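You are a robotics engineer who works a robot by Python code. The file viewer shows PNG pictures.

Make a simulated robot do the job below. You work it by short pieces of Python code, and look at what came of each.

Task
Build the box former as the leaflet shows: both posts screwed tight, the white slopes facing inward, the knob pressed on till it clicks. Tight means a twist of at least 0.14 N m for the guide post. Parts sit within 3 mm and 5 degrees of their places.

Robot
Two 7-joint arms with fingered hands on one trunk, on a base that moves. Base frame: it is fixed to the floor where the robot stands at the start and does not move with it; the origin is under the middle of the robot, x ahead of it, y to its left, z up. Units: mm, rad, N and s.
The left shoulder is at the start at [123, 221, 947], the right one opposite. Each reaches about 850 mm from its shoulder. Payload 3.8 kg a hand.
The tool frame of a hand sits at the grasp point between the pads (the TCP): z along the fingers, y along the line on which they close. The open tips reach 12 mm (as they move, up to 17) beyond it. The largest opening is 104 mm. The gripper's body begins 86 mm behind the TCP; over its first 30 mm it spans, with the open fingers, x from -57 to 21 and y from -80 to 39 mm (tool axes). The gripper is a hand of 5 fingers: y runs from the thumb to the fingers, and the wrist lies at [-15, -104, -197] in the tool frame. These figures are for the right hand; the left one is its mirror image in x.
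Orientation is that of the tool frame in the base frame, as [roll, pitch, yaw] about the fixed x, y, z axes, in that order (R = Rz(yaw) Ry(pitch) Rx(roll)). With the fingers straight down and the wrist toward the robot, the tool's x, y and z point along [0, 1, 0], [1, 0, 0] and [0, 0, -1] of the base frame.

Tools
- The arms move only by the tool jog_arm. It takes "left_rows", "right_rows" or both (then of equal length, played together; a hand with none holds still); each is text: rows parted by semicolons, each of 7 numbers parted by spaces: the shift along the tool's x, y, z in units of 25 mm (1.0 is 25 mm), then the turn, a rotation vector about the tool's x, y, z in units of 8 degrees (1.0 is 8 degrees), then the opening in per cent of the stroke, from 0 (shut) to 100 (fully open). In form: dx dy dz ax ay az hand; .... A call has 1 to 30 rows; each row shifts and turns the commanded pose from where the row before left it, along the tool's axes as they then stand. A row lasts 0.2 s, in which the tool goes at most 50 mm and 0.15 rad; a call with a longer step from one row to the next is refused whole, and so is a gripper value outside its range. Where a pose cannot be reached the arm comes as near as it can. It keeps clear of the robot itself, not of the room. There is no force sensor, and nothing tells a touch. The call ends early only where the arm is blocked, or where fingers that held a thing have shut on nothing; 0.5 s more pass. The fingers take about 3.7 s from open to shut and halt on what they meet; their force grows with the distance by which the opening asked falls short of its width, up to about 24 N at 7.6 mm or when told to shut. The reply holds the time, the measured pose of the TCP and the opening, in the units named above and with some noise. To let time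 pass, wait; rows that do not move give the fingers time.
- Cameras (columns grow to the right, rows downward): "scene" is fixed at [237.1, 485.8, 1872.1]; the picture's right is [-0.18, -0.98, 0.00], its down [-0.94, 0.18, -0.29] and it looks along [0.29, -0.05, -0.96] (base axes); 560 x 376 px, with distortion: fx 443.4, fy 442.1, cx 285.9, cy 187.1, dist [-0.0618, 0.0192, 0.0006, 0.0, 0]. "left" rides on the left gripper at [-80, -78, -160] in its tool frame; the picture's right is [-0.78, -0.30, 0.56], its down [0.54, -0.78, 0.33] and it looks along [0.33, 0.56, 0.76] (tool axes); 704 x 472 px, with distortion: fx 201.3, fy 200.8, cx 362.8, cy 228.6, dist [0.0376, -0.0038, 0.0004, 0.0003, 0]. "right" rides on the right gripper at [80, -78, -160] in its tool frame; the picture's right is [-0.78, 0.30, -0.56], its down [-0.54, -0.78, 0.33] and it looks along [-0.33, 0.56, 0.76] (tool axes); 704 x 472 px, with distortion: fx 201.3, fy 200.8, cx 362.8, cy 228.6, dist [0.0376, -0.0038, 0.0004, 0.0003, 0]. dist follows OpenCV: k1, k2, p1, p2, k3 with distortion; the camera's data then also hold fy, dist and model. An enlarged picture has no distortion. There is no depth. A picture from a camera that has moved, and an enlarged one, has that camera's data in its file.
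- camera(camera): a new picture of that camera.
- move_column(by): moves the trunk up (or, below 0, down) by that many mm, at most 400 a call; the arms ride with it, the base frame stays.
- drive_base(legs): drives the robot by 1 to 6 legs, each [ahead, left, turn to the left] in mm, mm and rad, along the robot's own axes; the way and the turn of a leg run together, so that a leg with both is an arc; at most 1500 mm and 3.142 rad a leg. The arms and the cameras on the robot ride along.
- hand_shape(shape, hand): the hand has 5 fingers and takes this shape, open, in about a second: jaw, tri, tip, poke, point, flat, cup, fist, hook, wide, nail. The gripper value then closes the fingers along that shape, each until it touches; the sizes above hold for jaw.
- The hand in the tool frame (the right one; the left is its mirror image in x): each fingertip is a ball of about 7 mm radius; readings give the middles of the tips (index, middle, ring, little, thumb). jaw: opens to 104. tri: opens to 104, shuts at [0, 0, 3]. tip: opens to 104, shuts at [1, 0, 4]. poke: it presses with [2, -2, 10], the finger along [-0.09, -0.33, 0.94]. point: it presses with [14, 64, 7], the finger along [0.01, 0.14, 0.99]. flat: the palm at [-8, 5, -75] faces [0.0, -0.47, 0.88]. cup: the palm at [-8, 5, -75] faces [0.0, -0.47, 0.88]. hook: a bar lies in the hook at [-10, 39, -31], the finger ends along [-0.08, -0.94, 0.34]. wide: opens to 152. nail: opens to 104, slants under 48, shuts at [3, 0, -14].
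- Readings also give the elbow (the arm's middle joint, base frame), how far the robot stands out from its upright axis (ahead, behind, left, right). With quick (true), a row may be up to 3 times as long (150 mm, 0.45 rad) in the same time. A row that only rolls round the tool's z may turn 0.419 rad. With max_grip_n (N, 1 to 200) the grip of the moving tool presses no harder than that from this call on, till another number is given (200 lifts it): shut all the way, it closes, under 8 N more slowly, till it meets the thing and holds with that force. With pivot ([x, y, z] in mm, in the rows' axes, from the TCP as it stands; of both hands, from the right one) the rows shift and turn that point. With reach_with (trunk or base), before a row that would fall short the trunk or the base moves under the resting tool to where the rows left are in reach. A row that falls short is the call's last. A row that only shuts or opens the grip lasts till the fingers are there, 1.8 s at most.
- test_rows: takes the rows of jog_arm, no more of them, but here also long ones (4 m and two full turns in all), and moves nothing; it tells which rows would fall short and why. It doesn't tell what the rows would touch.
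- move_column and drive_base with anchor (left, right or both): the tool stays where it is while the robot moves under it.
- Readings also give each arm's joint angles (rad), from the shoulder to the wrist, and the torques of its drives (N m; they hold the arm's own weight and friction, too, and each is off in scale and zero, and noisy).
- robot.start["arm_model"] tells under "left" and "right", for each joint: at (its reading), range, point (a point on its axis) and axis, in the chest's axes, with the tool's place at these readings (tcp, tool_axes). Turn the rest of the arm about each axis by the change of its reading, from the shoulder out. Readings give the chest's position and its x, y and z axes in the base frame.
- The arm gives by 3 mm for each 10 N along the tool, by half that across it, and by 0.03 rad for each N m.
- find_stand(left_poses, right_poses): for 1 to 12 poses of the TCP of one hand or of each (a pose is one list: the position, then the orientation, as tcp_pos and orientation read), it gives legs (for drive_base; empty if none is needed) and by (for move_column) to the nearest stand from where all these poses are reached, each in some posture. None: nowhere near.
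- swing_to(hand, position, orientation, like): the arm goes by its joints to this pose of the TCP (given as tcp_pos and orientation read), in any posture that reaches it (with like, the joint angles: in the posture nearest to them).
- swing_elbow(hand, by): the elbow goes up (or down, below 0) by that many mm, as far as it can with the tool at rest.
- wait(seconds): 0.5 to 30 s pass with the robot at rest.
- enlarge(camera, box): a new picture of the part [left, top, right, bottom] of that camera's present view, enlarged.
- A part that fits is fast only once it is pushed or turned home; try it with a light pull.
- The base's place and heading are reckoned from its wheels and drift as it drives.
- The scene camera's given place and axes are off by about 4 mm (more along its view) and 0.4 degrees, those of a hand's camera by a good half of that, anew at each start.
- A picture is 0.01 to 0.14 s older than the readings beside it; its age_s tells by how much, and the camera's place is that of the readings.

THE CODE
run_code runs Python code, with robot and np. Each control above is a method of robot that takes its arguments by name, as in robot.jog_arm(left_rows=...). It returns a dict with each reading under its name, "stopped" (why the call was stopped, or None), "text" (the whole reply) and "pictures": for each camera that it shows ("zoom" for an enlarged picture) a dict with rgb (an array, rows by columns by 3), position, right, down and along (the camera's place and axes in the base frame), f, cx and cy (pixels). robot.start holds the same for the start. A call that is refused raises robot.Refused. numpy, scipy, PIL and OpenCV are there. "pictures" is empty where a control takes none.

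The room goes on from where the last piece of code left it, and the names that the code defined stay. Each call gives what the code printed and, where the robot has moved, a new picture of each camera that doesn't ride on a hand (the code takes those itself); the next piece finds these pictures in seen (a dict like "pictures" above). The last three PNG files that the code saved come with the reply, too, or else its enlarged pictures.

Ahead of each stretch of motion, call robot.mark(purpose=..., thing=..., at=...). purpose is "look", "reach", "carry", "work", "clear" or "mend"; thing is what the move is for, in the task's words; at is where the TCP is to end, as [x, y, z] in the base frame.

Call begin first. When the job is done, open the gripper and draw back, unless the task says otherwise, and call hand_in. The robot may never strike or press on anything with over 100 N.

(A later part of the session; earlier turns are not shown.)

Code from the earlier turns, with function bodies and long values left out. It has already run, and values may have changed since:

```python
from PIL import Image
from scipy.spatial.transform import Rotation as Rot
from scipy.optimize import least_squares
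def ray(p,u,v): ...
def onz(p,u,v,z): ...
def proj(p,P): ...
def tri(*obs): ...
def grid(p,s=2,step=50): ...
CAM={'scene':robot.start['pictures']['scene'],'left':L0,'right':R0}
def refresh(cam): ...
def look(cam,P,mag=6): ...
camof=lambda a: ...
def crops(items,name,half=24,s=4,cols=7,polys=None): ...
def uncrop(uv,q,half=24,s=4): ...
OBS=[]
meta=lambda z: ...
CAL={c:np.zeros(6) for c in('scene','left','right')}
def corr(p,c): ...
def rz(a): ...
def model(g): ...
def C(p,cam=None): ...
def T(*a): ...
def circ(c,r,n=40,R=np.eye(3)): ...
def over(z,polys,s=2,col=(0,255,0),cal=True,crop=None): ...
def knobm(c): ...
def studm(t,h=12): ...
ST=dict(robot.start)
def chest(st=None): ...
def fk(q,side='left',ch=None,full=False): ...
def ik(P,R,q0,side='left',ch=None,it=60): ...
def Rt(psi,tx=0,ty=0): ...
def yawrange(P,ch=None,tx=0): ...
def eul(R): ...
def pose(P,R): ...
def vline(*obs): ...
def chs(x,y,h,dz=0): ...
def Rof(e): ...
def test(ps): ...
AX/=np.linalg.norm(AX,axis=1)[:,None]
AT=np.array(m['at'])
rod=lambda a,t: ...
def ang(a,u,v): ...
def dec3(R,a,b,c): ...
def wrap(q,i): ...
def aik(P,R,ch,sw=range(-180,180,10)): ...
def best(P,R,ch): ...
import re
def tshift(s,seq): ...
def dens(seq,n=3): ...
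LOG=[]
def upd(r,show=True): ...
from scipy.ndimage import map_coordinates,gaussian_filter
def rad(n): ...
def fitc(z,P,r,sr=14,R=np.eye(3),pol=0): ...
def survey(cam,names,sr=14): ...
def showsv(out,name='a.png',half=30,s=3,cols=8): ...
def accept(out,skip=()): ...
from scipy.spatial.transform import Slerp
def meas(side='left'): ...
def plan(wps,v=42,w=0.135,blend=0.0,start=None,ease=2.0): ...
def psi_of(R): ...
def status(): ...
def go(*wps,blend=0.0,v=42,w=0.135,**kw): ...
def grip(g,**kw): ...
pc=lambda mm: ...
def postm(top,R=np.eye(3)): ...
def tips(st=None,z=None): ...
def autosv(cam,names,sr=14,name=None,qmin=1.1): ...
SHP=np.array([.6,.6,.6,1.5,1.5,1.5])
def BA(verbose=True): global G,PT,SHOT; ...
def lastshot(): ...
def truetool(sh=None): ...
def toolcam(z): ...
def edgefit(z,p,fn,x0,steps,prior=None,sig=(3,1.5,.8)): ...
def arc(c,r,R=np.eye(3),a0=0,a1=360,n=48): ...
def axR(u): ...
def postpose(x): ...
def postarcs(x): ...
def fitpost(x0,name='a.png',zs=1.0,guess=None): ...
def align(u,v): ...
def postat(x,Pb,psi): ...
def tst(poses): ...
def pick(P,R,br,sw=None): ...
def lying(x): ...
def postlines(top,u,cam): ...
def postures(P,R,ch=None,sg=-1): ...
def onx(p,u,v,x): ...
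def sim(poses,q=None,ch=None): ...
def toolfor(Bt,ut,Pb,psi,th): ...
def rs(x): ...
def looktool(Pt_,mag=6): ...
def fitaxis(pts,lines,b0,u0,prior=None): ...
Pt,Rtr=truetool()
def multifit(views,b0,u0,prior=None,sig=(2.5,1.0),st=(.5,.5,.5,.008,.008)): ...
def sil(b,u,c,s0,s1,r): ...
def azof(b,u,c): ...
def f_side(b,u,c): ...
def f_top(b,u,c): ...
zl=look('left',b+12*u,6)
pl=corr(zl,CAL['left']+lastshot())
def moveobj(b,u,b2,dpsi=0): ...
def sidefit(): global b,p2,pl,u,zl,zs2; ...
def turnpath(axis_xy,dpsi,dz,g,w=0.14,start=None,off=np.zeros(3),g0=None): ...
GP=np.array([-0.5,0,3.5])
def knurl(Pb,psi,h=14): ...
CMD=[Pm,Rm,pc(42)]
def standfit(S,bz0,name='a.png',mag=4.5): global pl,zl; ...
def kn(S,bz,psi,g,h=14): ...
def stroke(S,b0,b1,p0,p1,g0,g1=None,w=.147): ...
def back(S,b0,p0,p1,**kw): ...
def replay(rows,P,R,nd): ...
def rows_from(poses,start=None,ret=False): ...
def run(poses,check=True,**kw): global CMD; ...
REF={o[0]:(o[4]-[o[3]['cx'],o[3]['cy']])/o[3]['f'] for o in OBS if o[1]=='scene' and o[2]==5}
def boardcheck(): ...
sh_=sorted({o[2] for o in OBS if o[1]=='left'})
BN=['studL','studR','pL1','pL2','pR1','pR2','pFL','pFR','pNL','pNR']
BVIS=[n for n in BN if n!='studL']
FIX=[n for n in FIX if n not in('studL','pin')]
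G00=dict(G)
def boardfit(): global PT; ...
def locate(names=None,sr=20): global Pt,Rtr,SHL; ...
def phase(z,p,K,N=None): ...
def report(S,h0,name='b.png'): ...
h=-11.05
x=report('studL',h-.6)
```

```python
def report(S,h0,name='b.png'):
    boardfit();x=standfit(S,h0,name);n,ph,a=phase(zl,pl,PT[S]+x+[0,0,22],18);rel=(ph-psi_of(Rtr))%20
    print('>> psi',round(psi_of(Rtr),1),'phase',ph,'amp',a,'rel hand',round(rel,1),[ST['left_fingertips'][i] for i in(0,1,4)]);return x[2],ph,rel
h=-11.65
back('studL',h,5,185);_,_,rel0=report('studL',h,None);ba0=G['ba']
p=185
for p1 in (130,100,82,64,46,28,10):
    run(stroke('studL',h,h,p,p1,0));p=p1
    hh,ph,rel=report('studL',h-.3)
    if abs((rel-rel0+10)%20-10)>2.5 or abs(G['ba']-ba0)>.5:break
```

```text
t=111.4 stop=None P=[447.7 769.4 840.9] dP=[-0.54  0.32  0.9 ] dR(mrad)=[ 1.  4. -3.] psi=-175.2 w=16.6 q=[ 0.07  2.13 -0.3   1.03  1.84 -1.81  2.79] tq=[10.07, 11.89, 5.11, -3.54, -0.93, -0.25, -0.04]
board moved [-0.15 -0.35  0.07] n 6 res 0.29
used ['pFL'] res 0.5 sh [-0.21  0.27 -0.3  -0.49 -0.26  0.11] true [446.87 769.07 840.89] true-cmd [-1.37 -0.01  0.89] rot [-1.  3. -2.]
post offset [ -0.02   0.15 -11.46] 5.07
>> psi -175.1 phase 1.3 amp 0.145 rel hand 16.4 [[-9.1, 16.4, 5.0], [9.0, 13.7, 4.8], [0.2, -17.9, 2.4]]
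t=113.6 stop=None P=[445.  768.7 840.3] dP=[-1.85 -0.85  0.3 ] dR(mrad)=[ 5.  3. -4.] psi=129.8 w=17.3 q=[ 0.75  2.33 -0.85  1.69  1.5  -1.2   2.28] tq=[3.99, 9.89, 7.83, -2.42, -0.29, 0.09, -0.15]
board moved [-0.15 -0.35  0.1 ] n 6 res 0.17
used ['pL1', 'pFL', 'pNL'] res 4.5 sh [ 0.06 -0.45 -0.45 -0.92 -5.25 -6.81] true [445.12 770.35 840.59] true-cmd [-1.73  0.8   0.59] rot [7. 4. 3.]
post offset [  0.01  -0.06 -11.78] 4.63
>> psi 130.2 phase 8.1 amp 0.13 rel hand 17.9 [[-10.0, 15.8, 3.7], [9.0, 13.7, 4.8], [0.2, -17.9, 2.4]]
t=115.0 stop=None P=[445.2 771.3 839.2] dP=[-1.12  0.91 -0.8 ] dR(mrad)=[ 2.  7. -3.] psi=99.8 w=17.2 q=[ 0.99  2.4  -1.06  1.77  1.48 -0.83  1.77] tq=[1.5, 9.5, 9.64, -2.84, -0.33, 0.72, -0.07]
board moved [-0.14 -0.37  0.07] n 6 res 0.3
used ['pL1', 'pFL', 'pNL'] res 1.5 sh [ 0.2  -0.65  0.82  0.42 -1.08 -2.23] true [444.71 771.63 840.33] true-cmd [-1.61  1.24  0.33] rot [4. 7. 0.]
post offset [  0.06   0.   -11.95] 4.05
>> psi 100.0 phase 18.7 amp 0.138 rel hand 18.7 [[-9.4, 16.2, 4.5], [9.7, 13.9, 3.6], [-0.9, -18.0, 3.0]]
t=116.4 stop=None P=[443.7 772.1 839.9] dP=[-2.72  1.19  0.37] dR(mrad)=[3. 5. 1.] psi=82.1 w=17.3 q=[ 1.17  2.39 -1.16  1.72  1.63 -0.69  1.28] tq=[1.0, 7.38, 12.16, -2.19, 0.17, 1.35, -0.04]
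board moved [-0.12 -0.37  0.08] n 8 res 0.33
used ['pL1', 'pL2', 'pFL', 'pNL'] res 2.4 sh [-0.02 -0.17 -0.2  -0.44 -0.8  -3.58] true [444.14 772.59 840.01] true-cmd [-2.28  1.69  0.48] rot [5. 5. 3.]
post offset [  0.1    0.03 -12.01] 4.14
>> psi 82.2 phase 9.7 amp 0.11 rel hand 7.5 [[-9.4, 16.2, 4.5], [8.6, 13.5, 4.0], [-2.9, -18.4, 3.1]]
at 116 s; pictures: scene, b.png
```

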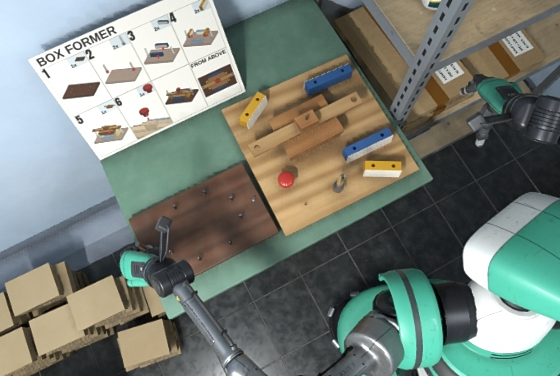

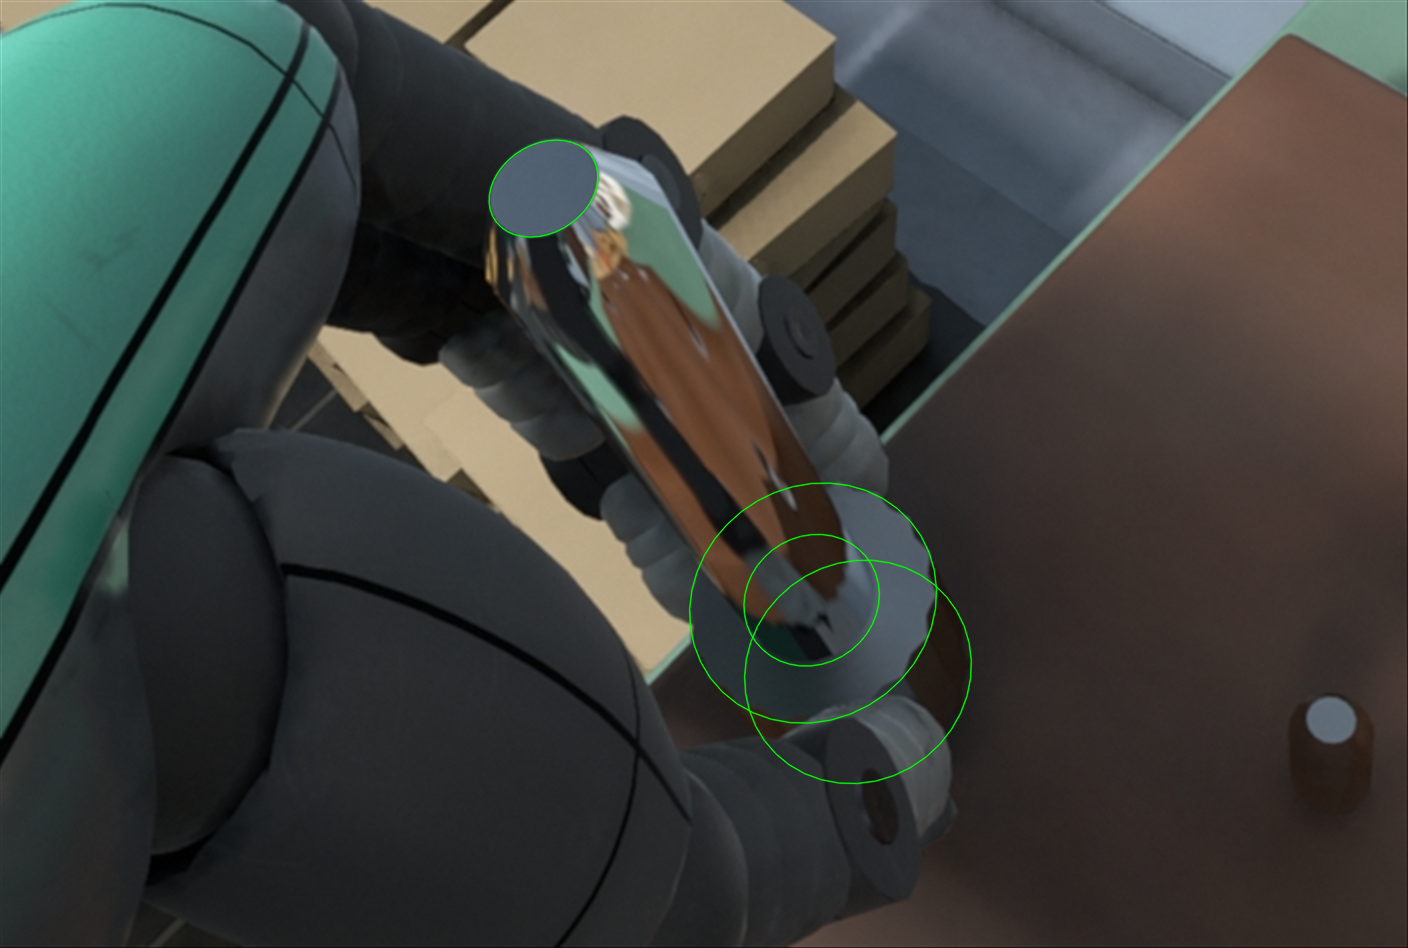

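```python
h=-12.0
AXO=np.array([1.5,-1.0,0])
run([kn('studL',h,82,0)]+stroke('studL',h,h,82,68,0),max_grip_n=18);report('studL',h)
```

```text
t=117.8 stop=None P=[444.6 773.4 840.2] dP=[-2.52  2.09  0.97] dR(mrad)=[ 7. -2.  5.] psi=68.3 w=15.8 q=[ 1.35  2.34 -1.23  1.64  1.8  -0.7   0.82] tq=[-0.31, 5.57, 11.67, -1.15, 0.65, 1.33, -0.11]
board moved [-0.13 -0.36  0.06] n 8 res 0.34
used ['pL1', 'pL2', 'pFL', 'pFR', 'pNL'] res 3.3 sh [-0.16 -0.71  0.02 -0.77 -4.9  -3.62] true [444.43 773.26 839.97] true-cmd [-2.69  1.94  0.74] rot [10.  1.  9.]
post offset [ -0.08   0.05 -12.22] 4.19
>> psi 68.5 phase 0.3 amp 0.115 rel hand 11.8 [[-9.4, 16.2, 4.5], [8.6, 13.5, 4.0], [-2.6, -17.8, 2.7]]
at 118 s; pictures: scene, b.png
```

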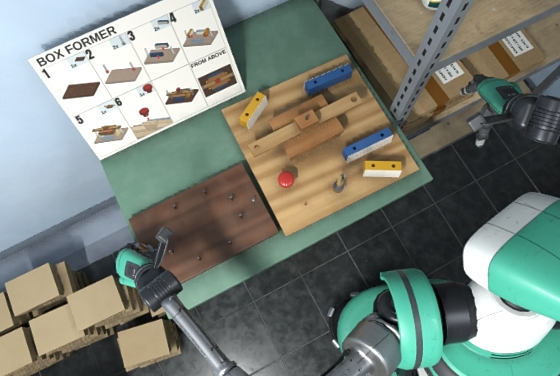

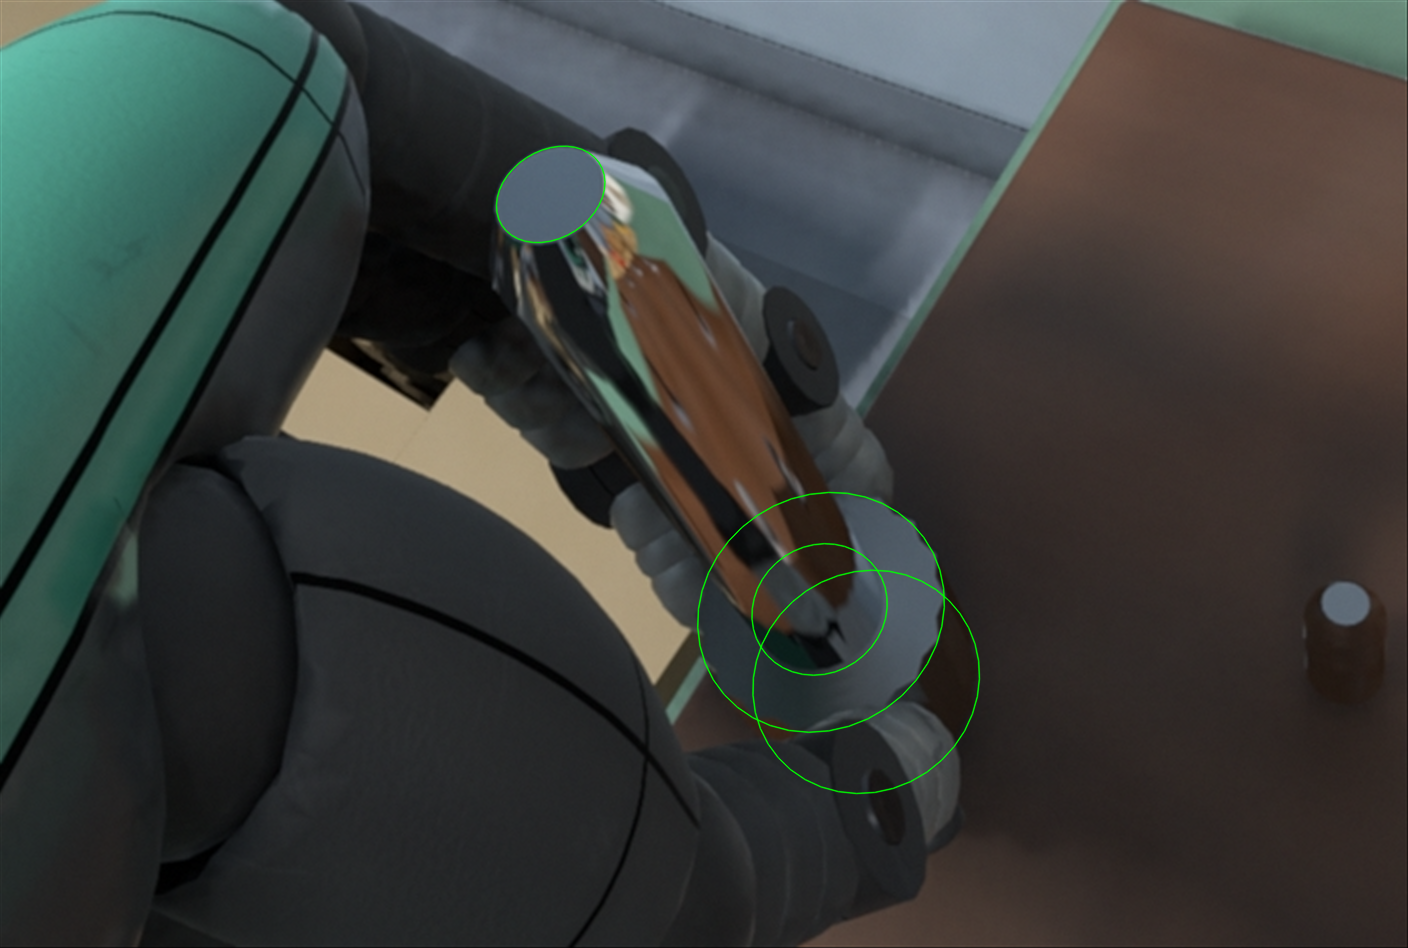

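```python
p=68;ph0=0.3
for i in range(4):
    run(stroke('studL',h,h,p,p-15,0),max_grip_n=200);p-=15
    _,ph,rel=report('studL',h);adv=(ph0-ph+2)%20-2;ph0=ph;print('advance',adv)
    if adv<4 or abs(G['ba']-ba0)>.7:break
```

```text
t=118.9 stop=None P=[446.1 772.  839.7] dP=[-1.21  0.22  0.47] dR(mrad)=[ 3.  2. 14.] psi=53.8 w=14.4 q=[ 1.53  2.25 -1.26  1.5   1.97 -0.82  0.36] tq=[-0.13, 3.89, 12.67, -0.21, 1.3, 1.03, -0.1]
board moved [-0.05 -0.4   0.06] n 9 res 0.35
used ['pL1', 'pL2', 'pFL', 'pFR', 'pNL'] res 4.7 sh [ 0.15 -0.35 -0.09 -1.78 -4.32 -7.06] true [445.64 773.65 839.79] true-cmd [-1.67  1.87  0.56] rot [ 6.  2. 20.]
post offset [ -0.14   0.03 -12.22] 4.41
>> psi 54.1 phase 12.4 amp 0.099 rel hand 18.3 [[-9.6, 13.8, 3.0], [9.2, 12.7, 4.1], [-3.1, -17.8, 2.8]]
advance 7.9
t=120.2 stop=None P=[449.5 771.6 840.1] dP=[ 1.51 -0.29  0.7 ] dR(mrad)=[ 6. -1. -0.] psi=38.0 w=7.3 q=[ 1.68  2.15 -1.28  1.31  2.1  -1.01 -0.05] tq=[-0.56, 4.69, 11.1, -0.23, 0.76, -0.04, -0.09]
board moved [-2.6  -8.5   1.64] n 3 res 0.24
used ['pL1', 'pL2', 'pFL', 'pFR', 'pNL'] res 0.9 sh [ 0.34 -0.55  0.21 -0.01 -0.36 -1.38] true [448.65 773.65 839.47] true-cmd [0.66 1.75 0.07] rot [ 7. -3.  2.]
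post offset [ -0.02   0.01 -12.11] 5.12
>> psi 38.1 phase 13.7 amp 0.108 rel hand 15.6 [[-6.4, 1.7, -0.3], [8.6, 9.7, 4.4], [7.5, 3.7, -3.7]]
advance -1.299999999999999
at 120 s; pictures: scene, b.png
```

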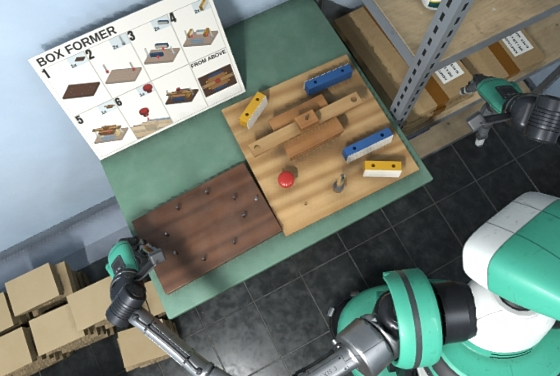

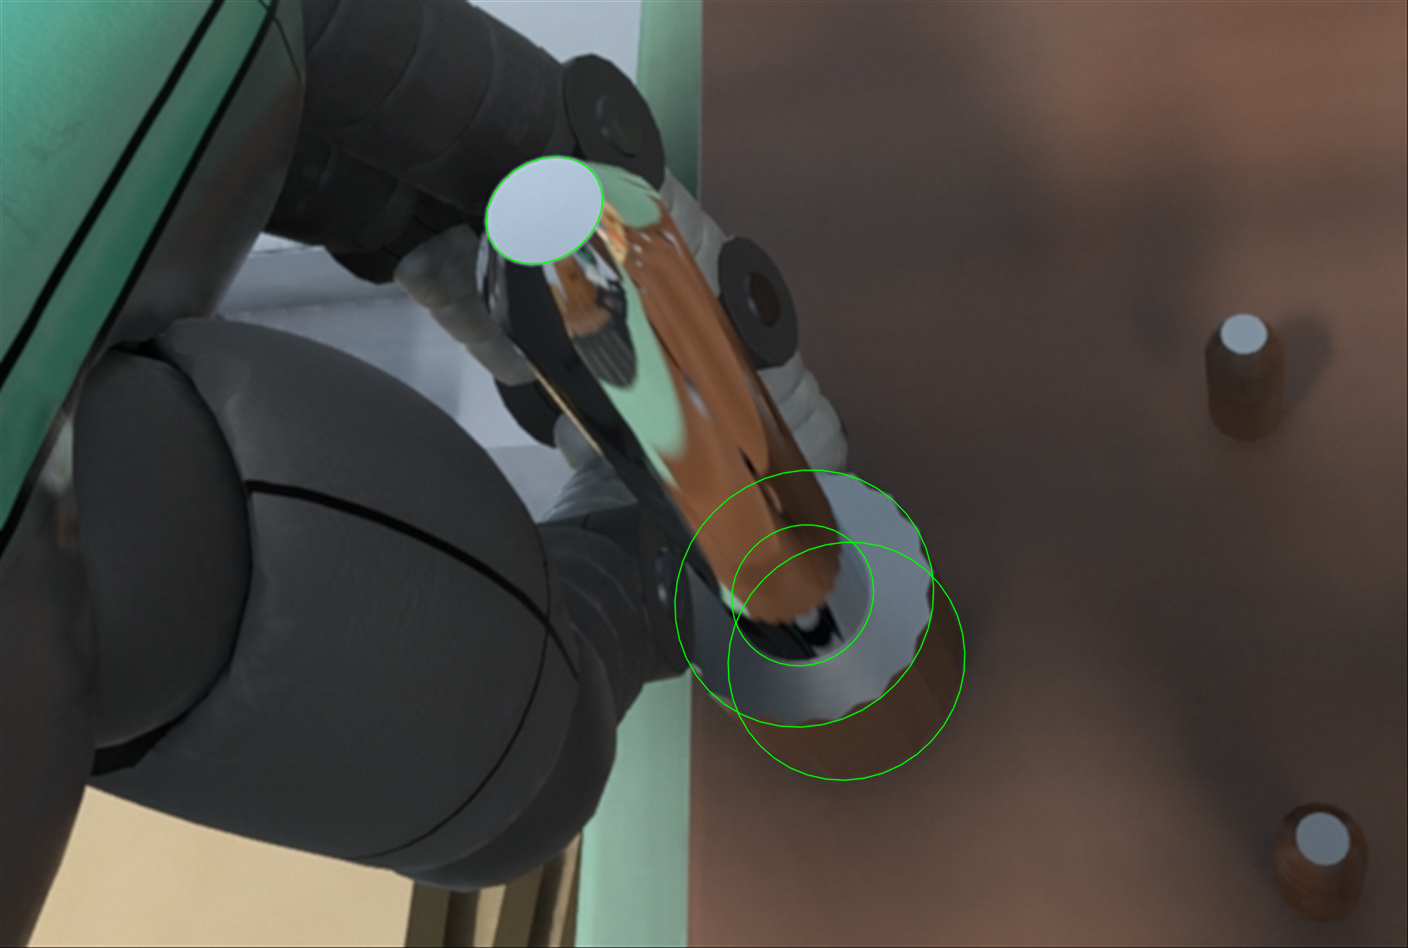

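```python
LL=[robot.start]+[l for l in LOG if 'left_joint angles' in l]
def regr(st):
    q=np.array(st['left_joint angles']);cp_,cR_=chest(st);P,R,ax,pt=fk(q,'left',(cp_,cR_),True);Rl=cR_.copy();Y=np.zeros((7,28));g=np.array([0,0,9.81])
    for i in range(7):
        Rl=Rl@rod(AX[i],q[i]-AT[i])
        for j in range(i+1):
            Y[j,4*i]=ax[j]@np.cross((pt[i]-pt[j])/1000,g)
            for k in range(3): Y[j,4*i+1+k]=ax[j]@np.cross(Rl[:,k]*.1,g)
    J=np.c_[np.cross(ax,(P+R@GP-pt)/1000),ax]
    return Y,J
free=[0.0,2.2,4.2,6.0,9.8,11.8,13.2,15.6,16.9,21.2,22.5,23.9,30.5,33.5,38.5,41.5,43.4,96.3,98.7,45.3]
rowsY=[];
for k,st in enumerate(LL):
    Y,J=regr(st);dq=np.array(st['left_joint angles'])-np.array(LL[max(k-1,0)]['left_joint angles']);s=np.tanh(dq/.02)
    if k: s=np.where(np.abs(dq)<.015,rowsY[-1][4],s)
    rowsY.append((st['time'],np.c_[Y,np.eye(7),np.diag(s)],np.array(st['left_joint torques']),J,s))
sg=np.array([.6,.6,.5,.4,.25,.2,.03])
A=np.vstack([r[1]/sg[:,None] for r in rowsY if r[0] in free]);y=np.concatenate([r[2]/sg for r in rowsY if r[0] in free])
th=np.linalg.solve(A.T@A+.05*np.eye(A.shape[1]),A.T@y);print('off',th[28:35],'fric',th[35:]);e=((y-A@th).reshape(-1,7)*sg);print('rms',e.std(0))
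for t,Yf,tq,J,s in rowsY:
    if t in free or t<25:continue
    r_=tq-Yf@th;W=J/sg[:,None];Pr=np.diag(1/np.array([10,10,10,.05,.05,1])**2);Cv=np.linalg.inv(W.T@W+Pr);w=Cv@W.T@(r_/sg);print(t,'res',r_,'wrench',w,'sd Tz',Cv[5,5]**.5)
boardfit();refresh('scene');z=look('scene',[520,500,820],3);Image.fromarray(z['rgb']).resize((1120,750),Image.BICUBIC).save('a.png')
```

```text
off [-3.07 -5.29  0.05  0.08 -0.17  0.32 -0.04] fric [ 0.19  0.1  -0.01 -0.05 -0.01 -0.05 -0.01]
rms [0.41 0.61 0.47 0.23 0.12 0.1  0.02]
25.2 res [-0.32 -0.04 -0.12 -0.6   0.3  -0.11  0.02] wrench [ 0.16  0.69 -1.13 -0.01  0.    0.01] sd Tz 0.12354973989030778
28.6 res [-2.09 -1.4  -2.54 -1.1  -0.44 -1.66  0.16] wrench [-0.65 -1.91 -6.42  0.    0.02 -0.16] sd Tz 0.12345740368411356
50.5 res [ 1.    2.08 -0.29  0.75  0.89 -0.75  0.07] wrench [-2.72 -2.86  3.97  0.   -0.01 -0.08] sd Tz 0.06342219241471252
58.2 res [ 0.18 -0.18 -0.07  0.09  0.01 -0.04  0.01] wrench [-0.15 -0.11 -0.15  0.   -0.    0.02] sd Tz 0.07018819424135972
63.5 res [ 1.73  3.87 -1.12  0.17  0.44 -0.61  0.02] wrench [-4.57 -1.01  4.11  0.   -0.01 -0.04] sd Tz 0.06342135756069665
71.4 res [-0.27 -0.2   0.23  0.55  0.52  0.04 -0.04] wrench [ 0.87 -1.43 -1.07  0.    0.    0.06] sd Tz 0.07042652057424295
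76.4 res [ 0.63  3.97 -1.18  0.44  0.29 -1.    0.08] wrench [-5.61 -2.66  3.08  0.   -0.01  0.03] sd Tz 0.06336284687428535
84.9 res [ 0.38 -0.2   0.43  0.05  0.02  0.72 -0.01] wrench [ 2.43  1.66 -1.11 -0.   -0.    0.  ] sd Tz 0.07045130781319998
90.2 res [ 1.37  3.65 -1.7   0.54  0.25 -1.42  0.11] wrench [-6.3  -4.22  2.64  0.   -0.01  0.03] sd Tz 0.06349442866253417
103.7 res [ 1.78  2.77 -0.69  1.12  1.11 -1.02  0.16] wrench [-3.64 -4.22  4.94  0.   -0.01 -0.02] sd Tz 0.0635329652734329
111.4 res [ 0.66 -0.05 -0.05  0.16 -0.06  0.19  0.02] wrench [ 0.61  0.49 -0.18  0.   -0.    0.02] sd Tz 0.0703051532805963
113.6 res [ 0.92 -2.11  0.81  1.44  0.92  0.23 -0.1 ] wrench [ 1.53 -3.98 -1.18 -0.01 -0.    0.03] sd Tz 0.06630635932760341
115.0 res [ 1.96 -0.84  1.56  0.99  0.75  0.44 -0.02] wrench [ 1.18 -4.52  2.2  -0.01 -0.   -0.03] sd Tz 0.0657585771034064
116.4 res [ 3.26 -1.26  3.03  1.1   0.94  0.7   0.01] wrench [ 2.14 -5.44  4.62 -0.01 -0.   -0.16] sd Tz 0.06439567217682335
117.8 res [ 3.05 -0.54  1.57  1.4   1.03  0.48 -0.06] wrench [ 0.98 -4.62  4.05 -0.01 -0.01 -0.26] sd Tz 0.06484662021819687
118.9 res [ 3.5   0.52  1.95  1.46  1.23  0.06 -0.05] wrench [-0.86 -5.4   6.41 -0.   -0.01 -0.28] sd Tz 0.06507943148638673
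120.2 res [ 2.5   3.78  0.31  0.61  0.26 -0.89 -0.04] wrench [-6.54 -4.43  5.25  0.01 -0.01 -0.05] sd Tz 0.06524398340826344
board moved [-2.57 -8.4   1.58] n 9 res 0.47
at 120 s; pictures: a.png
```

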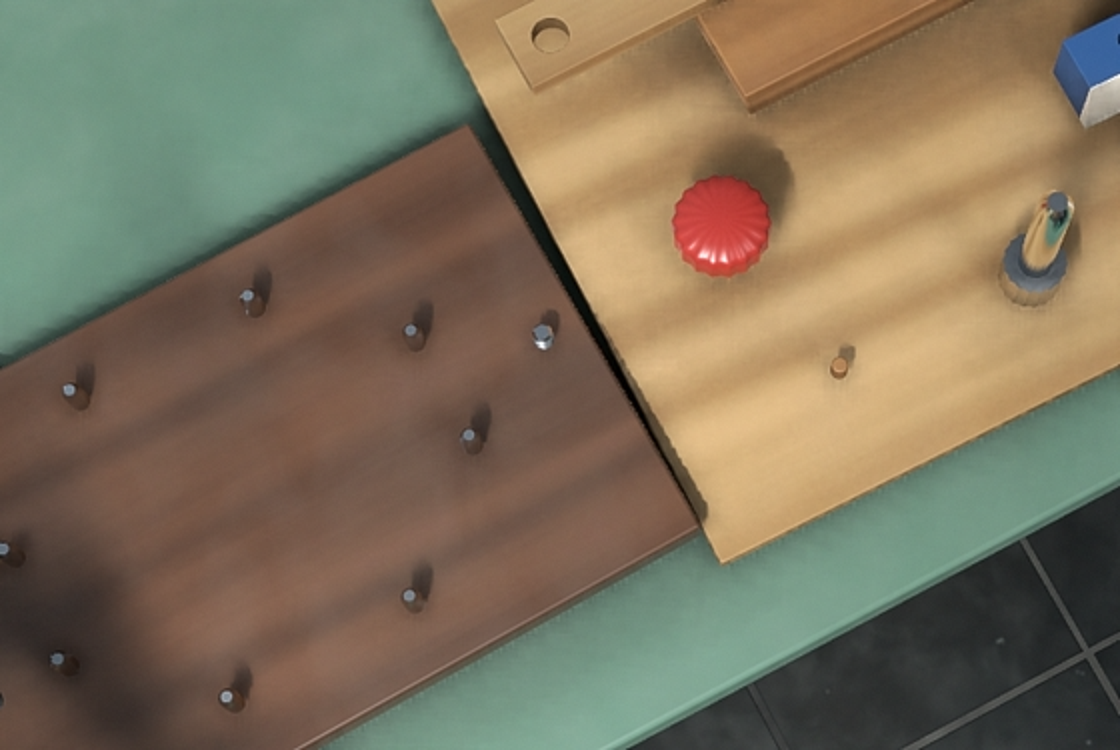

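```python
def wrench(st=None):
    st=st or ST;Y,J=regr(st);r_=np.array(st['left_joint torques'])-np.c_[Y,np.eye(7)]@th_g[:35]
    W=J/sg[:,None];Cv=np.linalg.inv(W.T@W+np.diag(1/np.array([30,30,30,.1,.1,1])**2));return Cv@W.T@(r_/sg)
th_g=th.copy()
print(Rtr.T@(PT['studL']+[0,0,2]-Pt),Rtr.T@(PT['studL']+[0,0,88]-Pt))
s=survey('scene',[n for n in FIX if n not in BN]);print([(o[0],o[8].round(1).tolist()) for o in s])
refresh('scene');z=look('scene',PT['studL']+[0,0,40]);Image.fromarray(over(z,postm(PT['studL']+[0,0,88]))).save('a.png')
```

```text
[ -2.93 -12.4    4.29] [-32.07 -11.85 -76.62]
[('b1a', [-0.3, 0.1]), ('b1b', [0.0, -0.3]), ('b2a', [-0.2, 0.0]), ('b2b', [0.1, -0.1]), ('y1a', [0.2, -0.2]), ('y1b', [-0.1, -0.1]), ('y2a', [0.0, -0.2]), ('y2b', [-0.0, 0.1]), ('ph_l', [-0.1, 1.0]), ('ph_r', [-0.2, 0.5]), ('postB', [-0.7, 0.7])]
at 120 s; pictures: a.png
```

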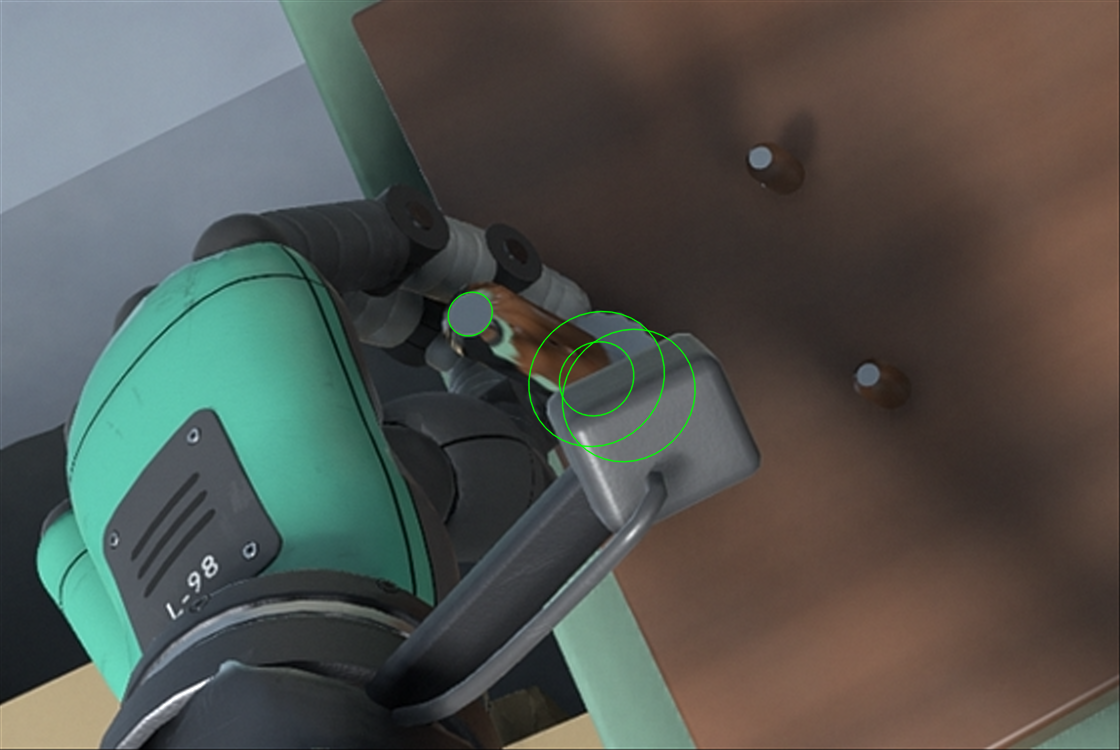

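```python
R0=Rt(38);x0v,y0v=R0[:,0],R0[:,1];PB=PT['postB']-[0,0,100];SR=PT['studR']
def seqB(psi):
    Pk,Rk=knurl(PB,psi,14.5)
    return [(CMD[0]+26*x0v+4*y0v+[0,0,3],CMD[1],pc(12),10),(CMD[0]+26*x0v+[0,0,125],CMD[1],pc(38)),(Pk+[0,0,135],Rk,pc(38)),(Pk+[0,0,112],Rk,pc(38))],Pk,Rk
for psi in(-40,-25,-10,0):
    wp,Pk,Rk=seqB(psi);ps=plan(wp,blend=.8)
    rest=plan([(Pk,Rk,0),(Pk+[0,0,70],Rk,0),(*knurl(SR+[0,0,35],122),0),(*knurl(SR+[0,0,-8],122),0)],start=ps[-1])
    allp=ps[2::3]+rest[1::2]+[(*knurl(SR+[0,0,-9],a),0) for a in np.linspace(100,-85,8)]
    print(psi,len(ps),len(allp),tst(allp[:30]))
```

```text
-40 21 29 ok
-25 21 28 ok
-10 20 26 ok
0 20 26 ok
at 120 s; pictures: scene
```

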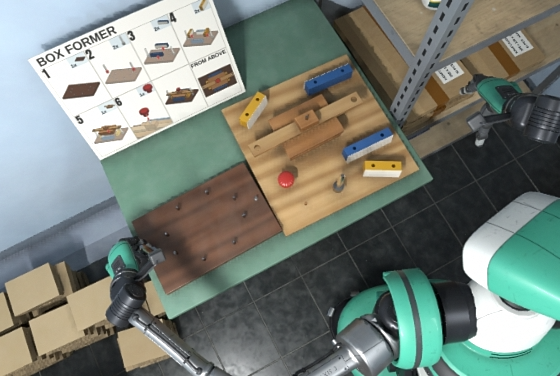

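```python
wp,Pk,Rk=seqB(-15)
robot.mark(purpose='clear',thing='guide post',at=[float(a) for a in wp[1][0]])
CMD[2]=pc(3);go(*wp[:2],blend=.6,max_grip_n=10)
robot.mark(purpose='reach',thing='guide post',at=[float(a) for a in Pk])
go(wp[2],(Pk+[0,0,14],Rk,pc(38),30),blend=.8);print(ST['left_fingertips'])
boardfit()
PT['pegB']=PB;x=standfit('pegB',0);print('axis in tool',Rtr.T@(PB+x+[0,0,28.5]-Pt))
```

```text
t=122.4 stop=None P=[431.9 791.9 964.7] dP=[-0.15 -0.39  0.1 ] dR(mrad)=[ 2. -3.  2.] psi=38.1 w=37.1 q=[ 1.45  2.04 -0.77  0.98  2.02 -1.36 -0.07] tq=[-0.81, 6.86, 8.93, -0.1, 0.4, 0.67, -0.1]
t=126.4 stop=None P=[524.3 301.5 842.2] dP=[-1.8  -0.36  0.96] dR(mrad)=[-0.  3. -2.] psi=-15.1 w=37.2 q=[ 1.43  1.99 -0.83  2.34  2.04 -0.87  0.31] tq=[3.76, 3.66, 8.43, -1.53, 0.01, 0.98, -0.03]
[[-8.7, 26.1, 4.5], [9.1, 25.8, 3.2], [24.8, -7.5, -55.1], [37.2, -8.0, -61.8], [0.5, -27.3, 3.0]]
board moved [-3.83 -9.39  2.03] n 9 res 0.41
used ['b1a', 'b1b', 'b2a', 'b2b', 'y1a', 'y1b', 'y2a', 'y2b', 'ph_r', 'postB'] res 1.9 sh [-1.15  0.48  0.64 -0.53  1.93 -0.78] true [523.98 301.85 842.39] true-cmd [-2.12 -0.01  1.14] rot [-1.  3. -2.]
post offset [ 0.17 -0.06 -0.1 ] 4.33
axis in tool [0.36 2.18 4.69]
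at 126 s; pictures: scene, a.png
```

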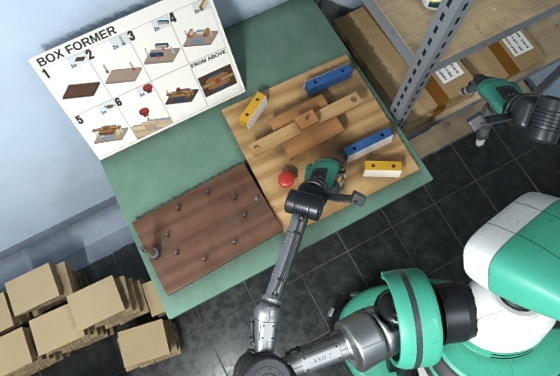

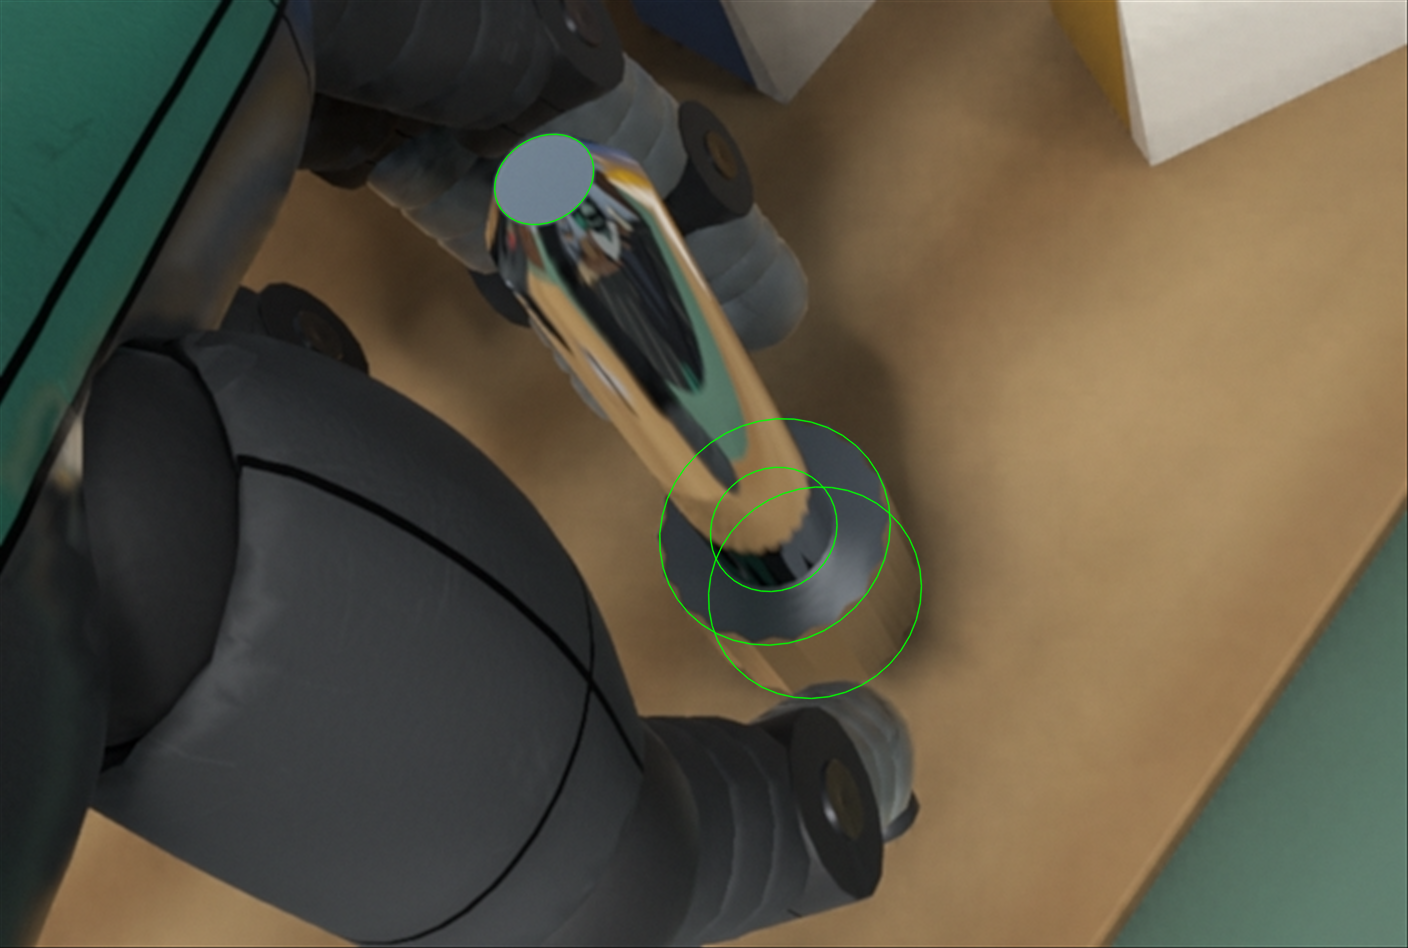

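```python
OFF=CMD[0]-Pt
go((Pk+x+OFF+[0,0,-.3],Rk,pc(34)),v=7)
grip(0,max_grip_n=9);print(ST['left_fingertips'])
def heldfit(top0,u0,name='a.png',zs=0.7):
    z=looktool(top0-45*u0,4.5);p=toolcam(z);best=None
    CAL['none']=np.zeros(6);zz=dict(p);zz['cam']='none'
    try: uv=fitc(zz,top0,4.05,40,R=axR(u0))[0]
    finally: del CAL['none']
    K0=top0-78.05*u0
    def fn(b,u,c):
        R,az=azof(b,u,c);return [(*arc(b+100*u,4.05,R),1),(*arc(b+22*u,13.05,R,az-135,az+135,90),1.5),(*arc(b+22*u,6.9,R,az-70,az+70),.5)]
    o,d=ray(p,*uv);t=(K0-o)@d;t-=np.sqrt(78.05**2-np.sum((o+t*d-K0)**2));u1=(o+t*d-K0)/78.05
    for dd in[(0,0,0),(1,0,0),(-1,0,0),(0,1,0),(0,-1,0)]:
        r=multifit([(z,p,fn)],K0-22*u1+dd,u1,prior=lambda b,u:.03*(((b+22*u-K0)@u0)/zs)**2+.05*np.sum((proj(p,b+100*u)-uv)**2))
        if best is None or r[2]>best[2]:best=r
    b,u,q=best;print('held b',b,'u',u,'q',round(q,2),'grip pt',b+14*u,'theta',np.degrees(np.arctan2(u[0],-u[2])),np.degrees(u[1]))
    if name:Image.fromarray(over(p,postm(b+100*u,axR(u)),cal=False)).save(name)
    return b,u
ut=Rk.T@[0,0,1.];Bt=GP-14.5*ut
Bt,ut=heldfit(Bt+100*ut,ut,None)
go((CMD[0]+[0,0,20],CMD[1],0),v=6);print(ST['left_fingertips'])
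Bt,ut=heldfit(Bt+100*ut,ut)
FIX=[n for n in FIX if n!='postB']
```

```text
t=127.8 stop=None P=[526.  299.7 826.8] dP=[-2.09 -1.84  1.06] dR(mrad)=[ 0.  4. -2.] psi=-15.1 w=35.0 q=[ 1.41  1.98 -0.87  2.35  2.   -0.83  0.3 ] tq=[4.11, 4.31, 9.16, -1.31, -0.02, 0.96, -0.01]
t=129.4 stop=None P=[525.9 299.8 826.8] dP=[-2.19 -1.74  1.06] dR(mrad)=[ 0.  4. -2.] psi=-15.1 w=19.5 q=[ 1.41  1.98 -0.87  2.35  2.   -0.82  0.3 ] tq=[4.65, 4.31, 9.22, -1.52, 0.1, 0.98, -0.02]
[[-9.5, 14.9, 4.6], [7.2, 15.9, 4.2], [24.5, -7.3, -59.6], [36.1, -8.2, -66.9], [0.1, -18.2, 2.8]]
held b [ 5.14 -0.02 17.07] u [-0.34 -0.   -0.94] q 4.69 grip pt [ 0.35 -0.06  3.92] theta -20.002818679615732 -0.17964146029351247
t=131.3 stop=None P=[527.8 301.6 846.6] dP=[-0.27  0.13  0.61] dR(mrad)=[ 0.  4. -2.] psi=-15.1 w=18.7 q=[ 1.43  1.98 -0.81  2.33  2.04 -0.89  0.32] tq=[5.63, 4.34, 9.41, -1.59, 0.26, 1.17, -0.04]
[[-8.4, 15.4, 3.3], [8.8, 15.9, 4.1], [25.4, -4.6, -65.2], [36.7, -5.9, -71.1], [0.1, -18.2, 2.8]]
held b [ 4.98 -0.13 17.23] u [-0.3  -0.   -0.95] q 4.73 grip pt [ 0.74 -0.14  3.89] theta -17.6516567079512 -0.04154656771062869
at 131 s; pictures: scene, a.png
```

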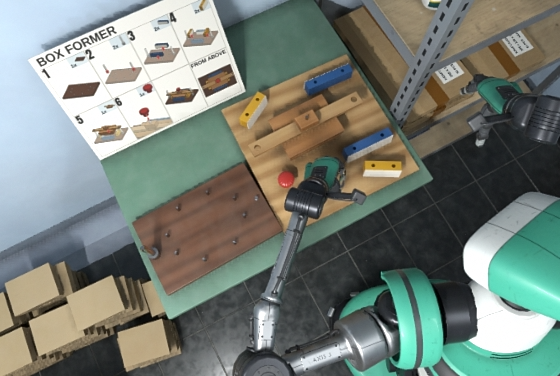

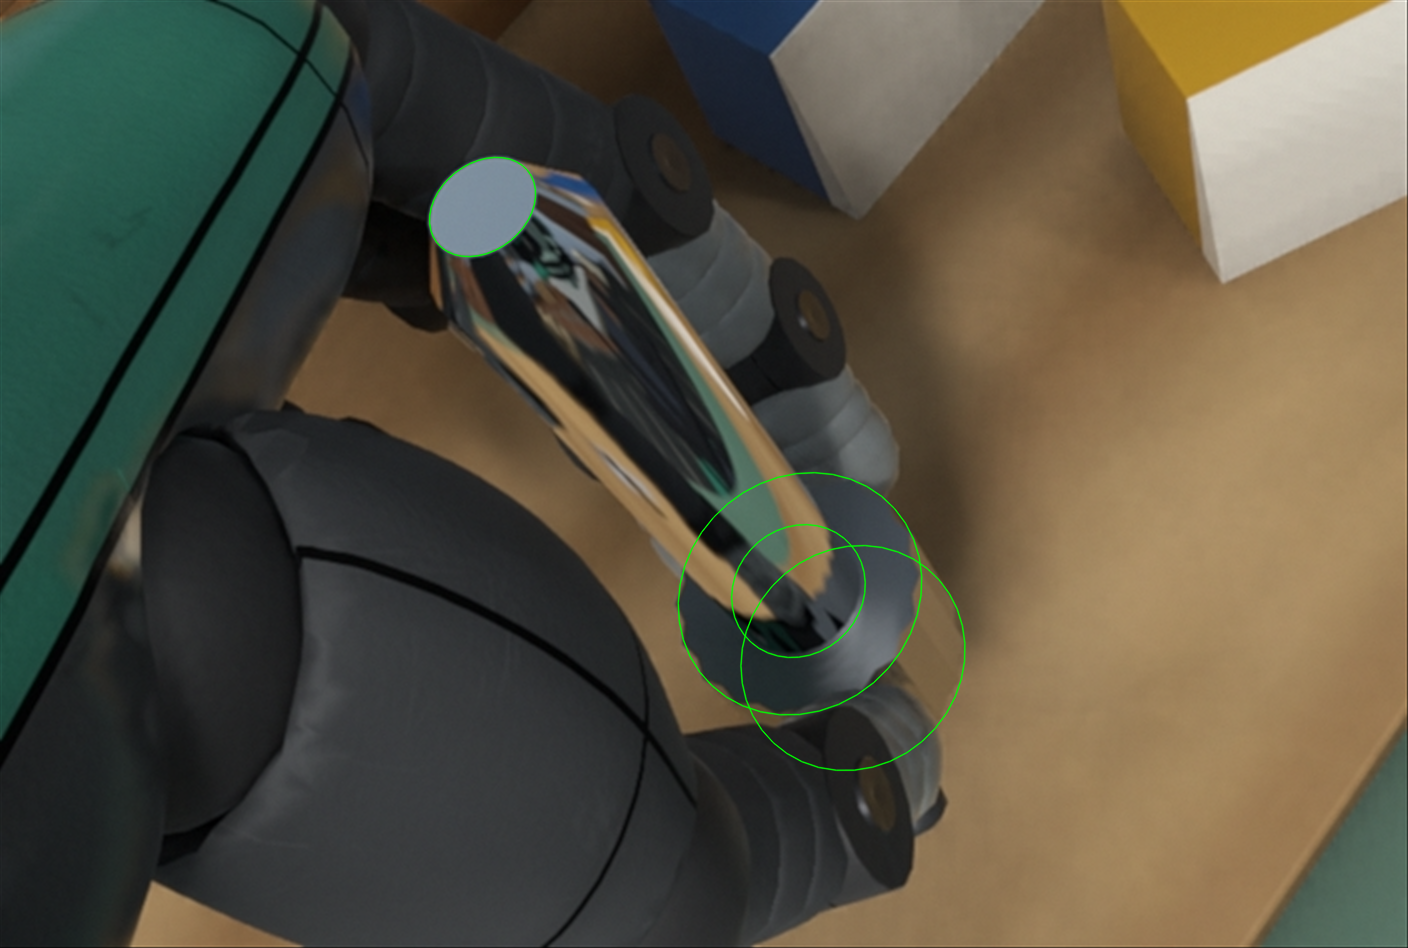

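```python
SR=PT['studR'];TH=np.degrees(np.arctan2(ut[0],-ut[2]))
Pe,Re=toolfor(Bt,ut,SR+[0,0,7],120,TH)
robot.mark(purpose='carry',thing='guide post',at=[float(a) for a in Pe-[0,0,15]])
sl=Slerp([0,1],Rot.from_matrix([CMD[1],Re]))
go((CMD[0]+[-3,20,36],sl(.15).as_matrix(),0),(Pe+[0,-5,22],sl(.9).as_matrix(),0),(Pe,Re,0,8),blend=1.5,w=.14);print(ST['left_fingertips'])
boardfit();locate();Bt,ut=heldfit(Bt+100*ut,ut)
b=Pt+Rtr@Bt;u=Rtr@ut;print('b-stud',b-PT['studR'],'tilt',np.degrees(u[:2]))
Image.fromarray(CAM['left']['rgb']).save('b.png')
```

```text
t=135.7 stop=None P=[529.9 504.  858.8] dP=[-1.3   0.6  -0.28] dR(mrad)=[ 2. -0. -4.] psi=119.8 w=18.6 q=[ 0.55  2.27 -0.13  2.13  1.62 -1.67  2.7 ] tq=[8.7, 7.17, 7.7, -3.02, -1.21, -0.58, -0.05]
[[-8.4, 15.4, 3.3], [8.8, 15.9, 4.1], [25.4, -4.6, -65.2], [36.7, -5.9, -71.1], [0.1, -18.2, 2.8]]
board moved [-3.89 -9.37  2.03] n 8 res 0.33
used ['pL1', 'pL2', 'pR1', 'pFL', 'pFR', 'pNL', 'ph_l'] res 2.3 sh [ 0.    0.72 -1.4  -2.2   0.09 -0.91] true [529.95 503.72 859.73] true-cmd [-1.24  0.32  0.66] rot [-1.  1. -4.]
held b [ 4.92 -0.22 17.04] u [-0.31 -0.   -0.95] q 3.91 grip pt [ 0.63 -0.28  3.71] theta -17.845606859728694 -0.26980020240881303
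b-stud [-1.14  0.22  7.66] tilt [ 0.33 -0.04]
at 136 s; pictures: scene, a.png, b.png
```

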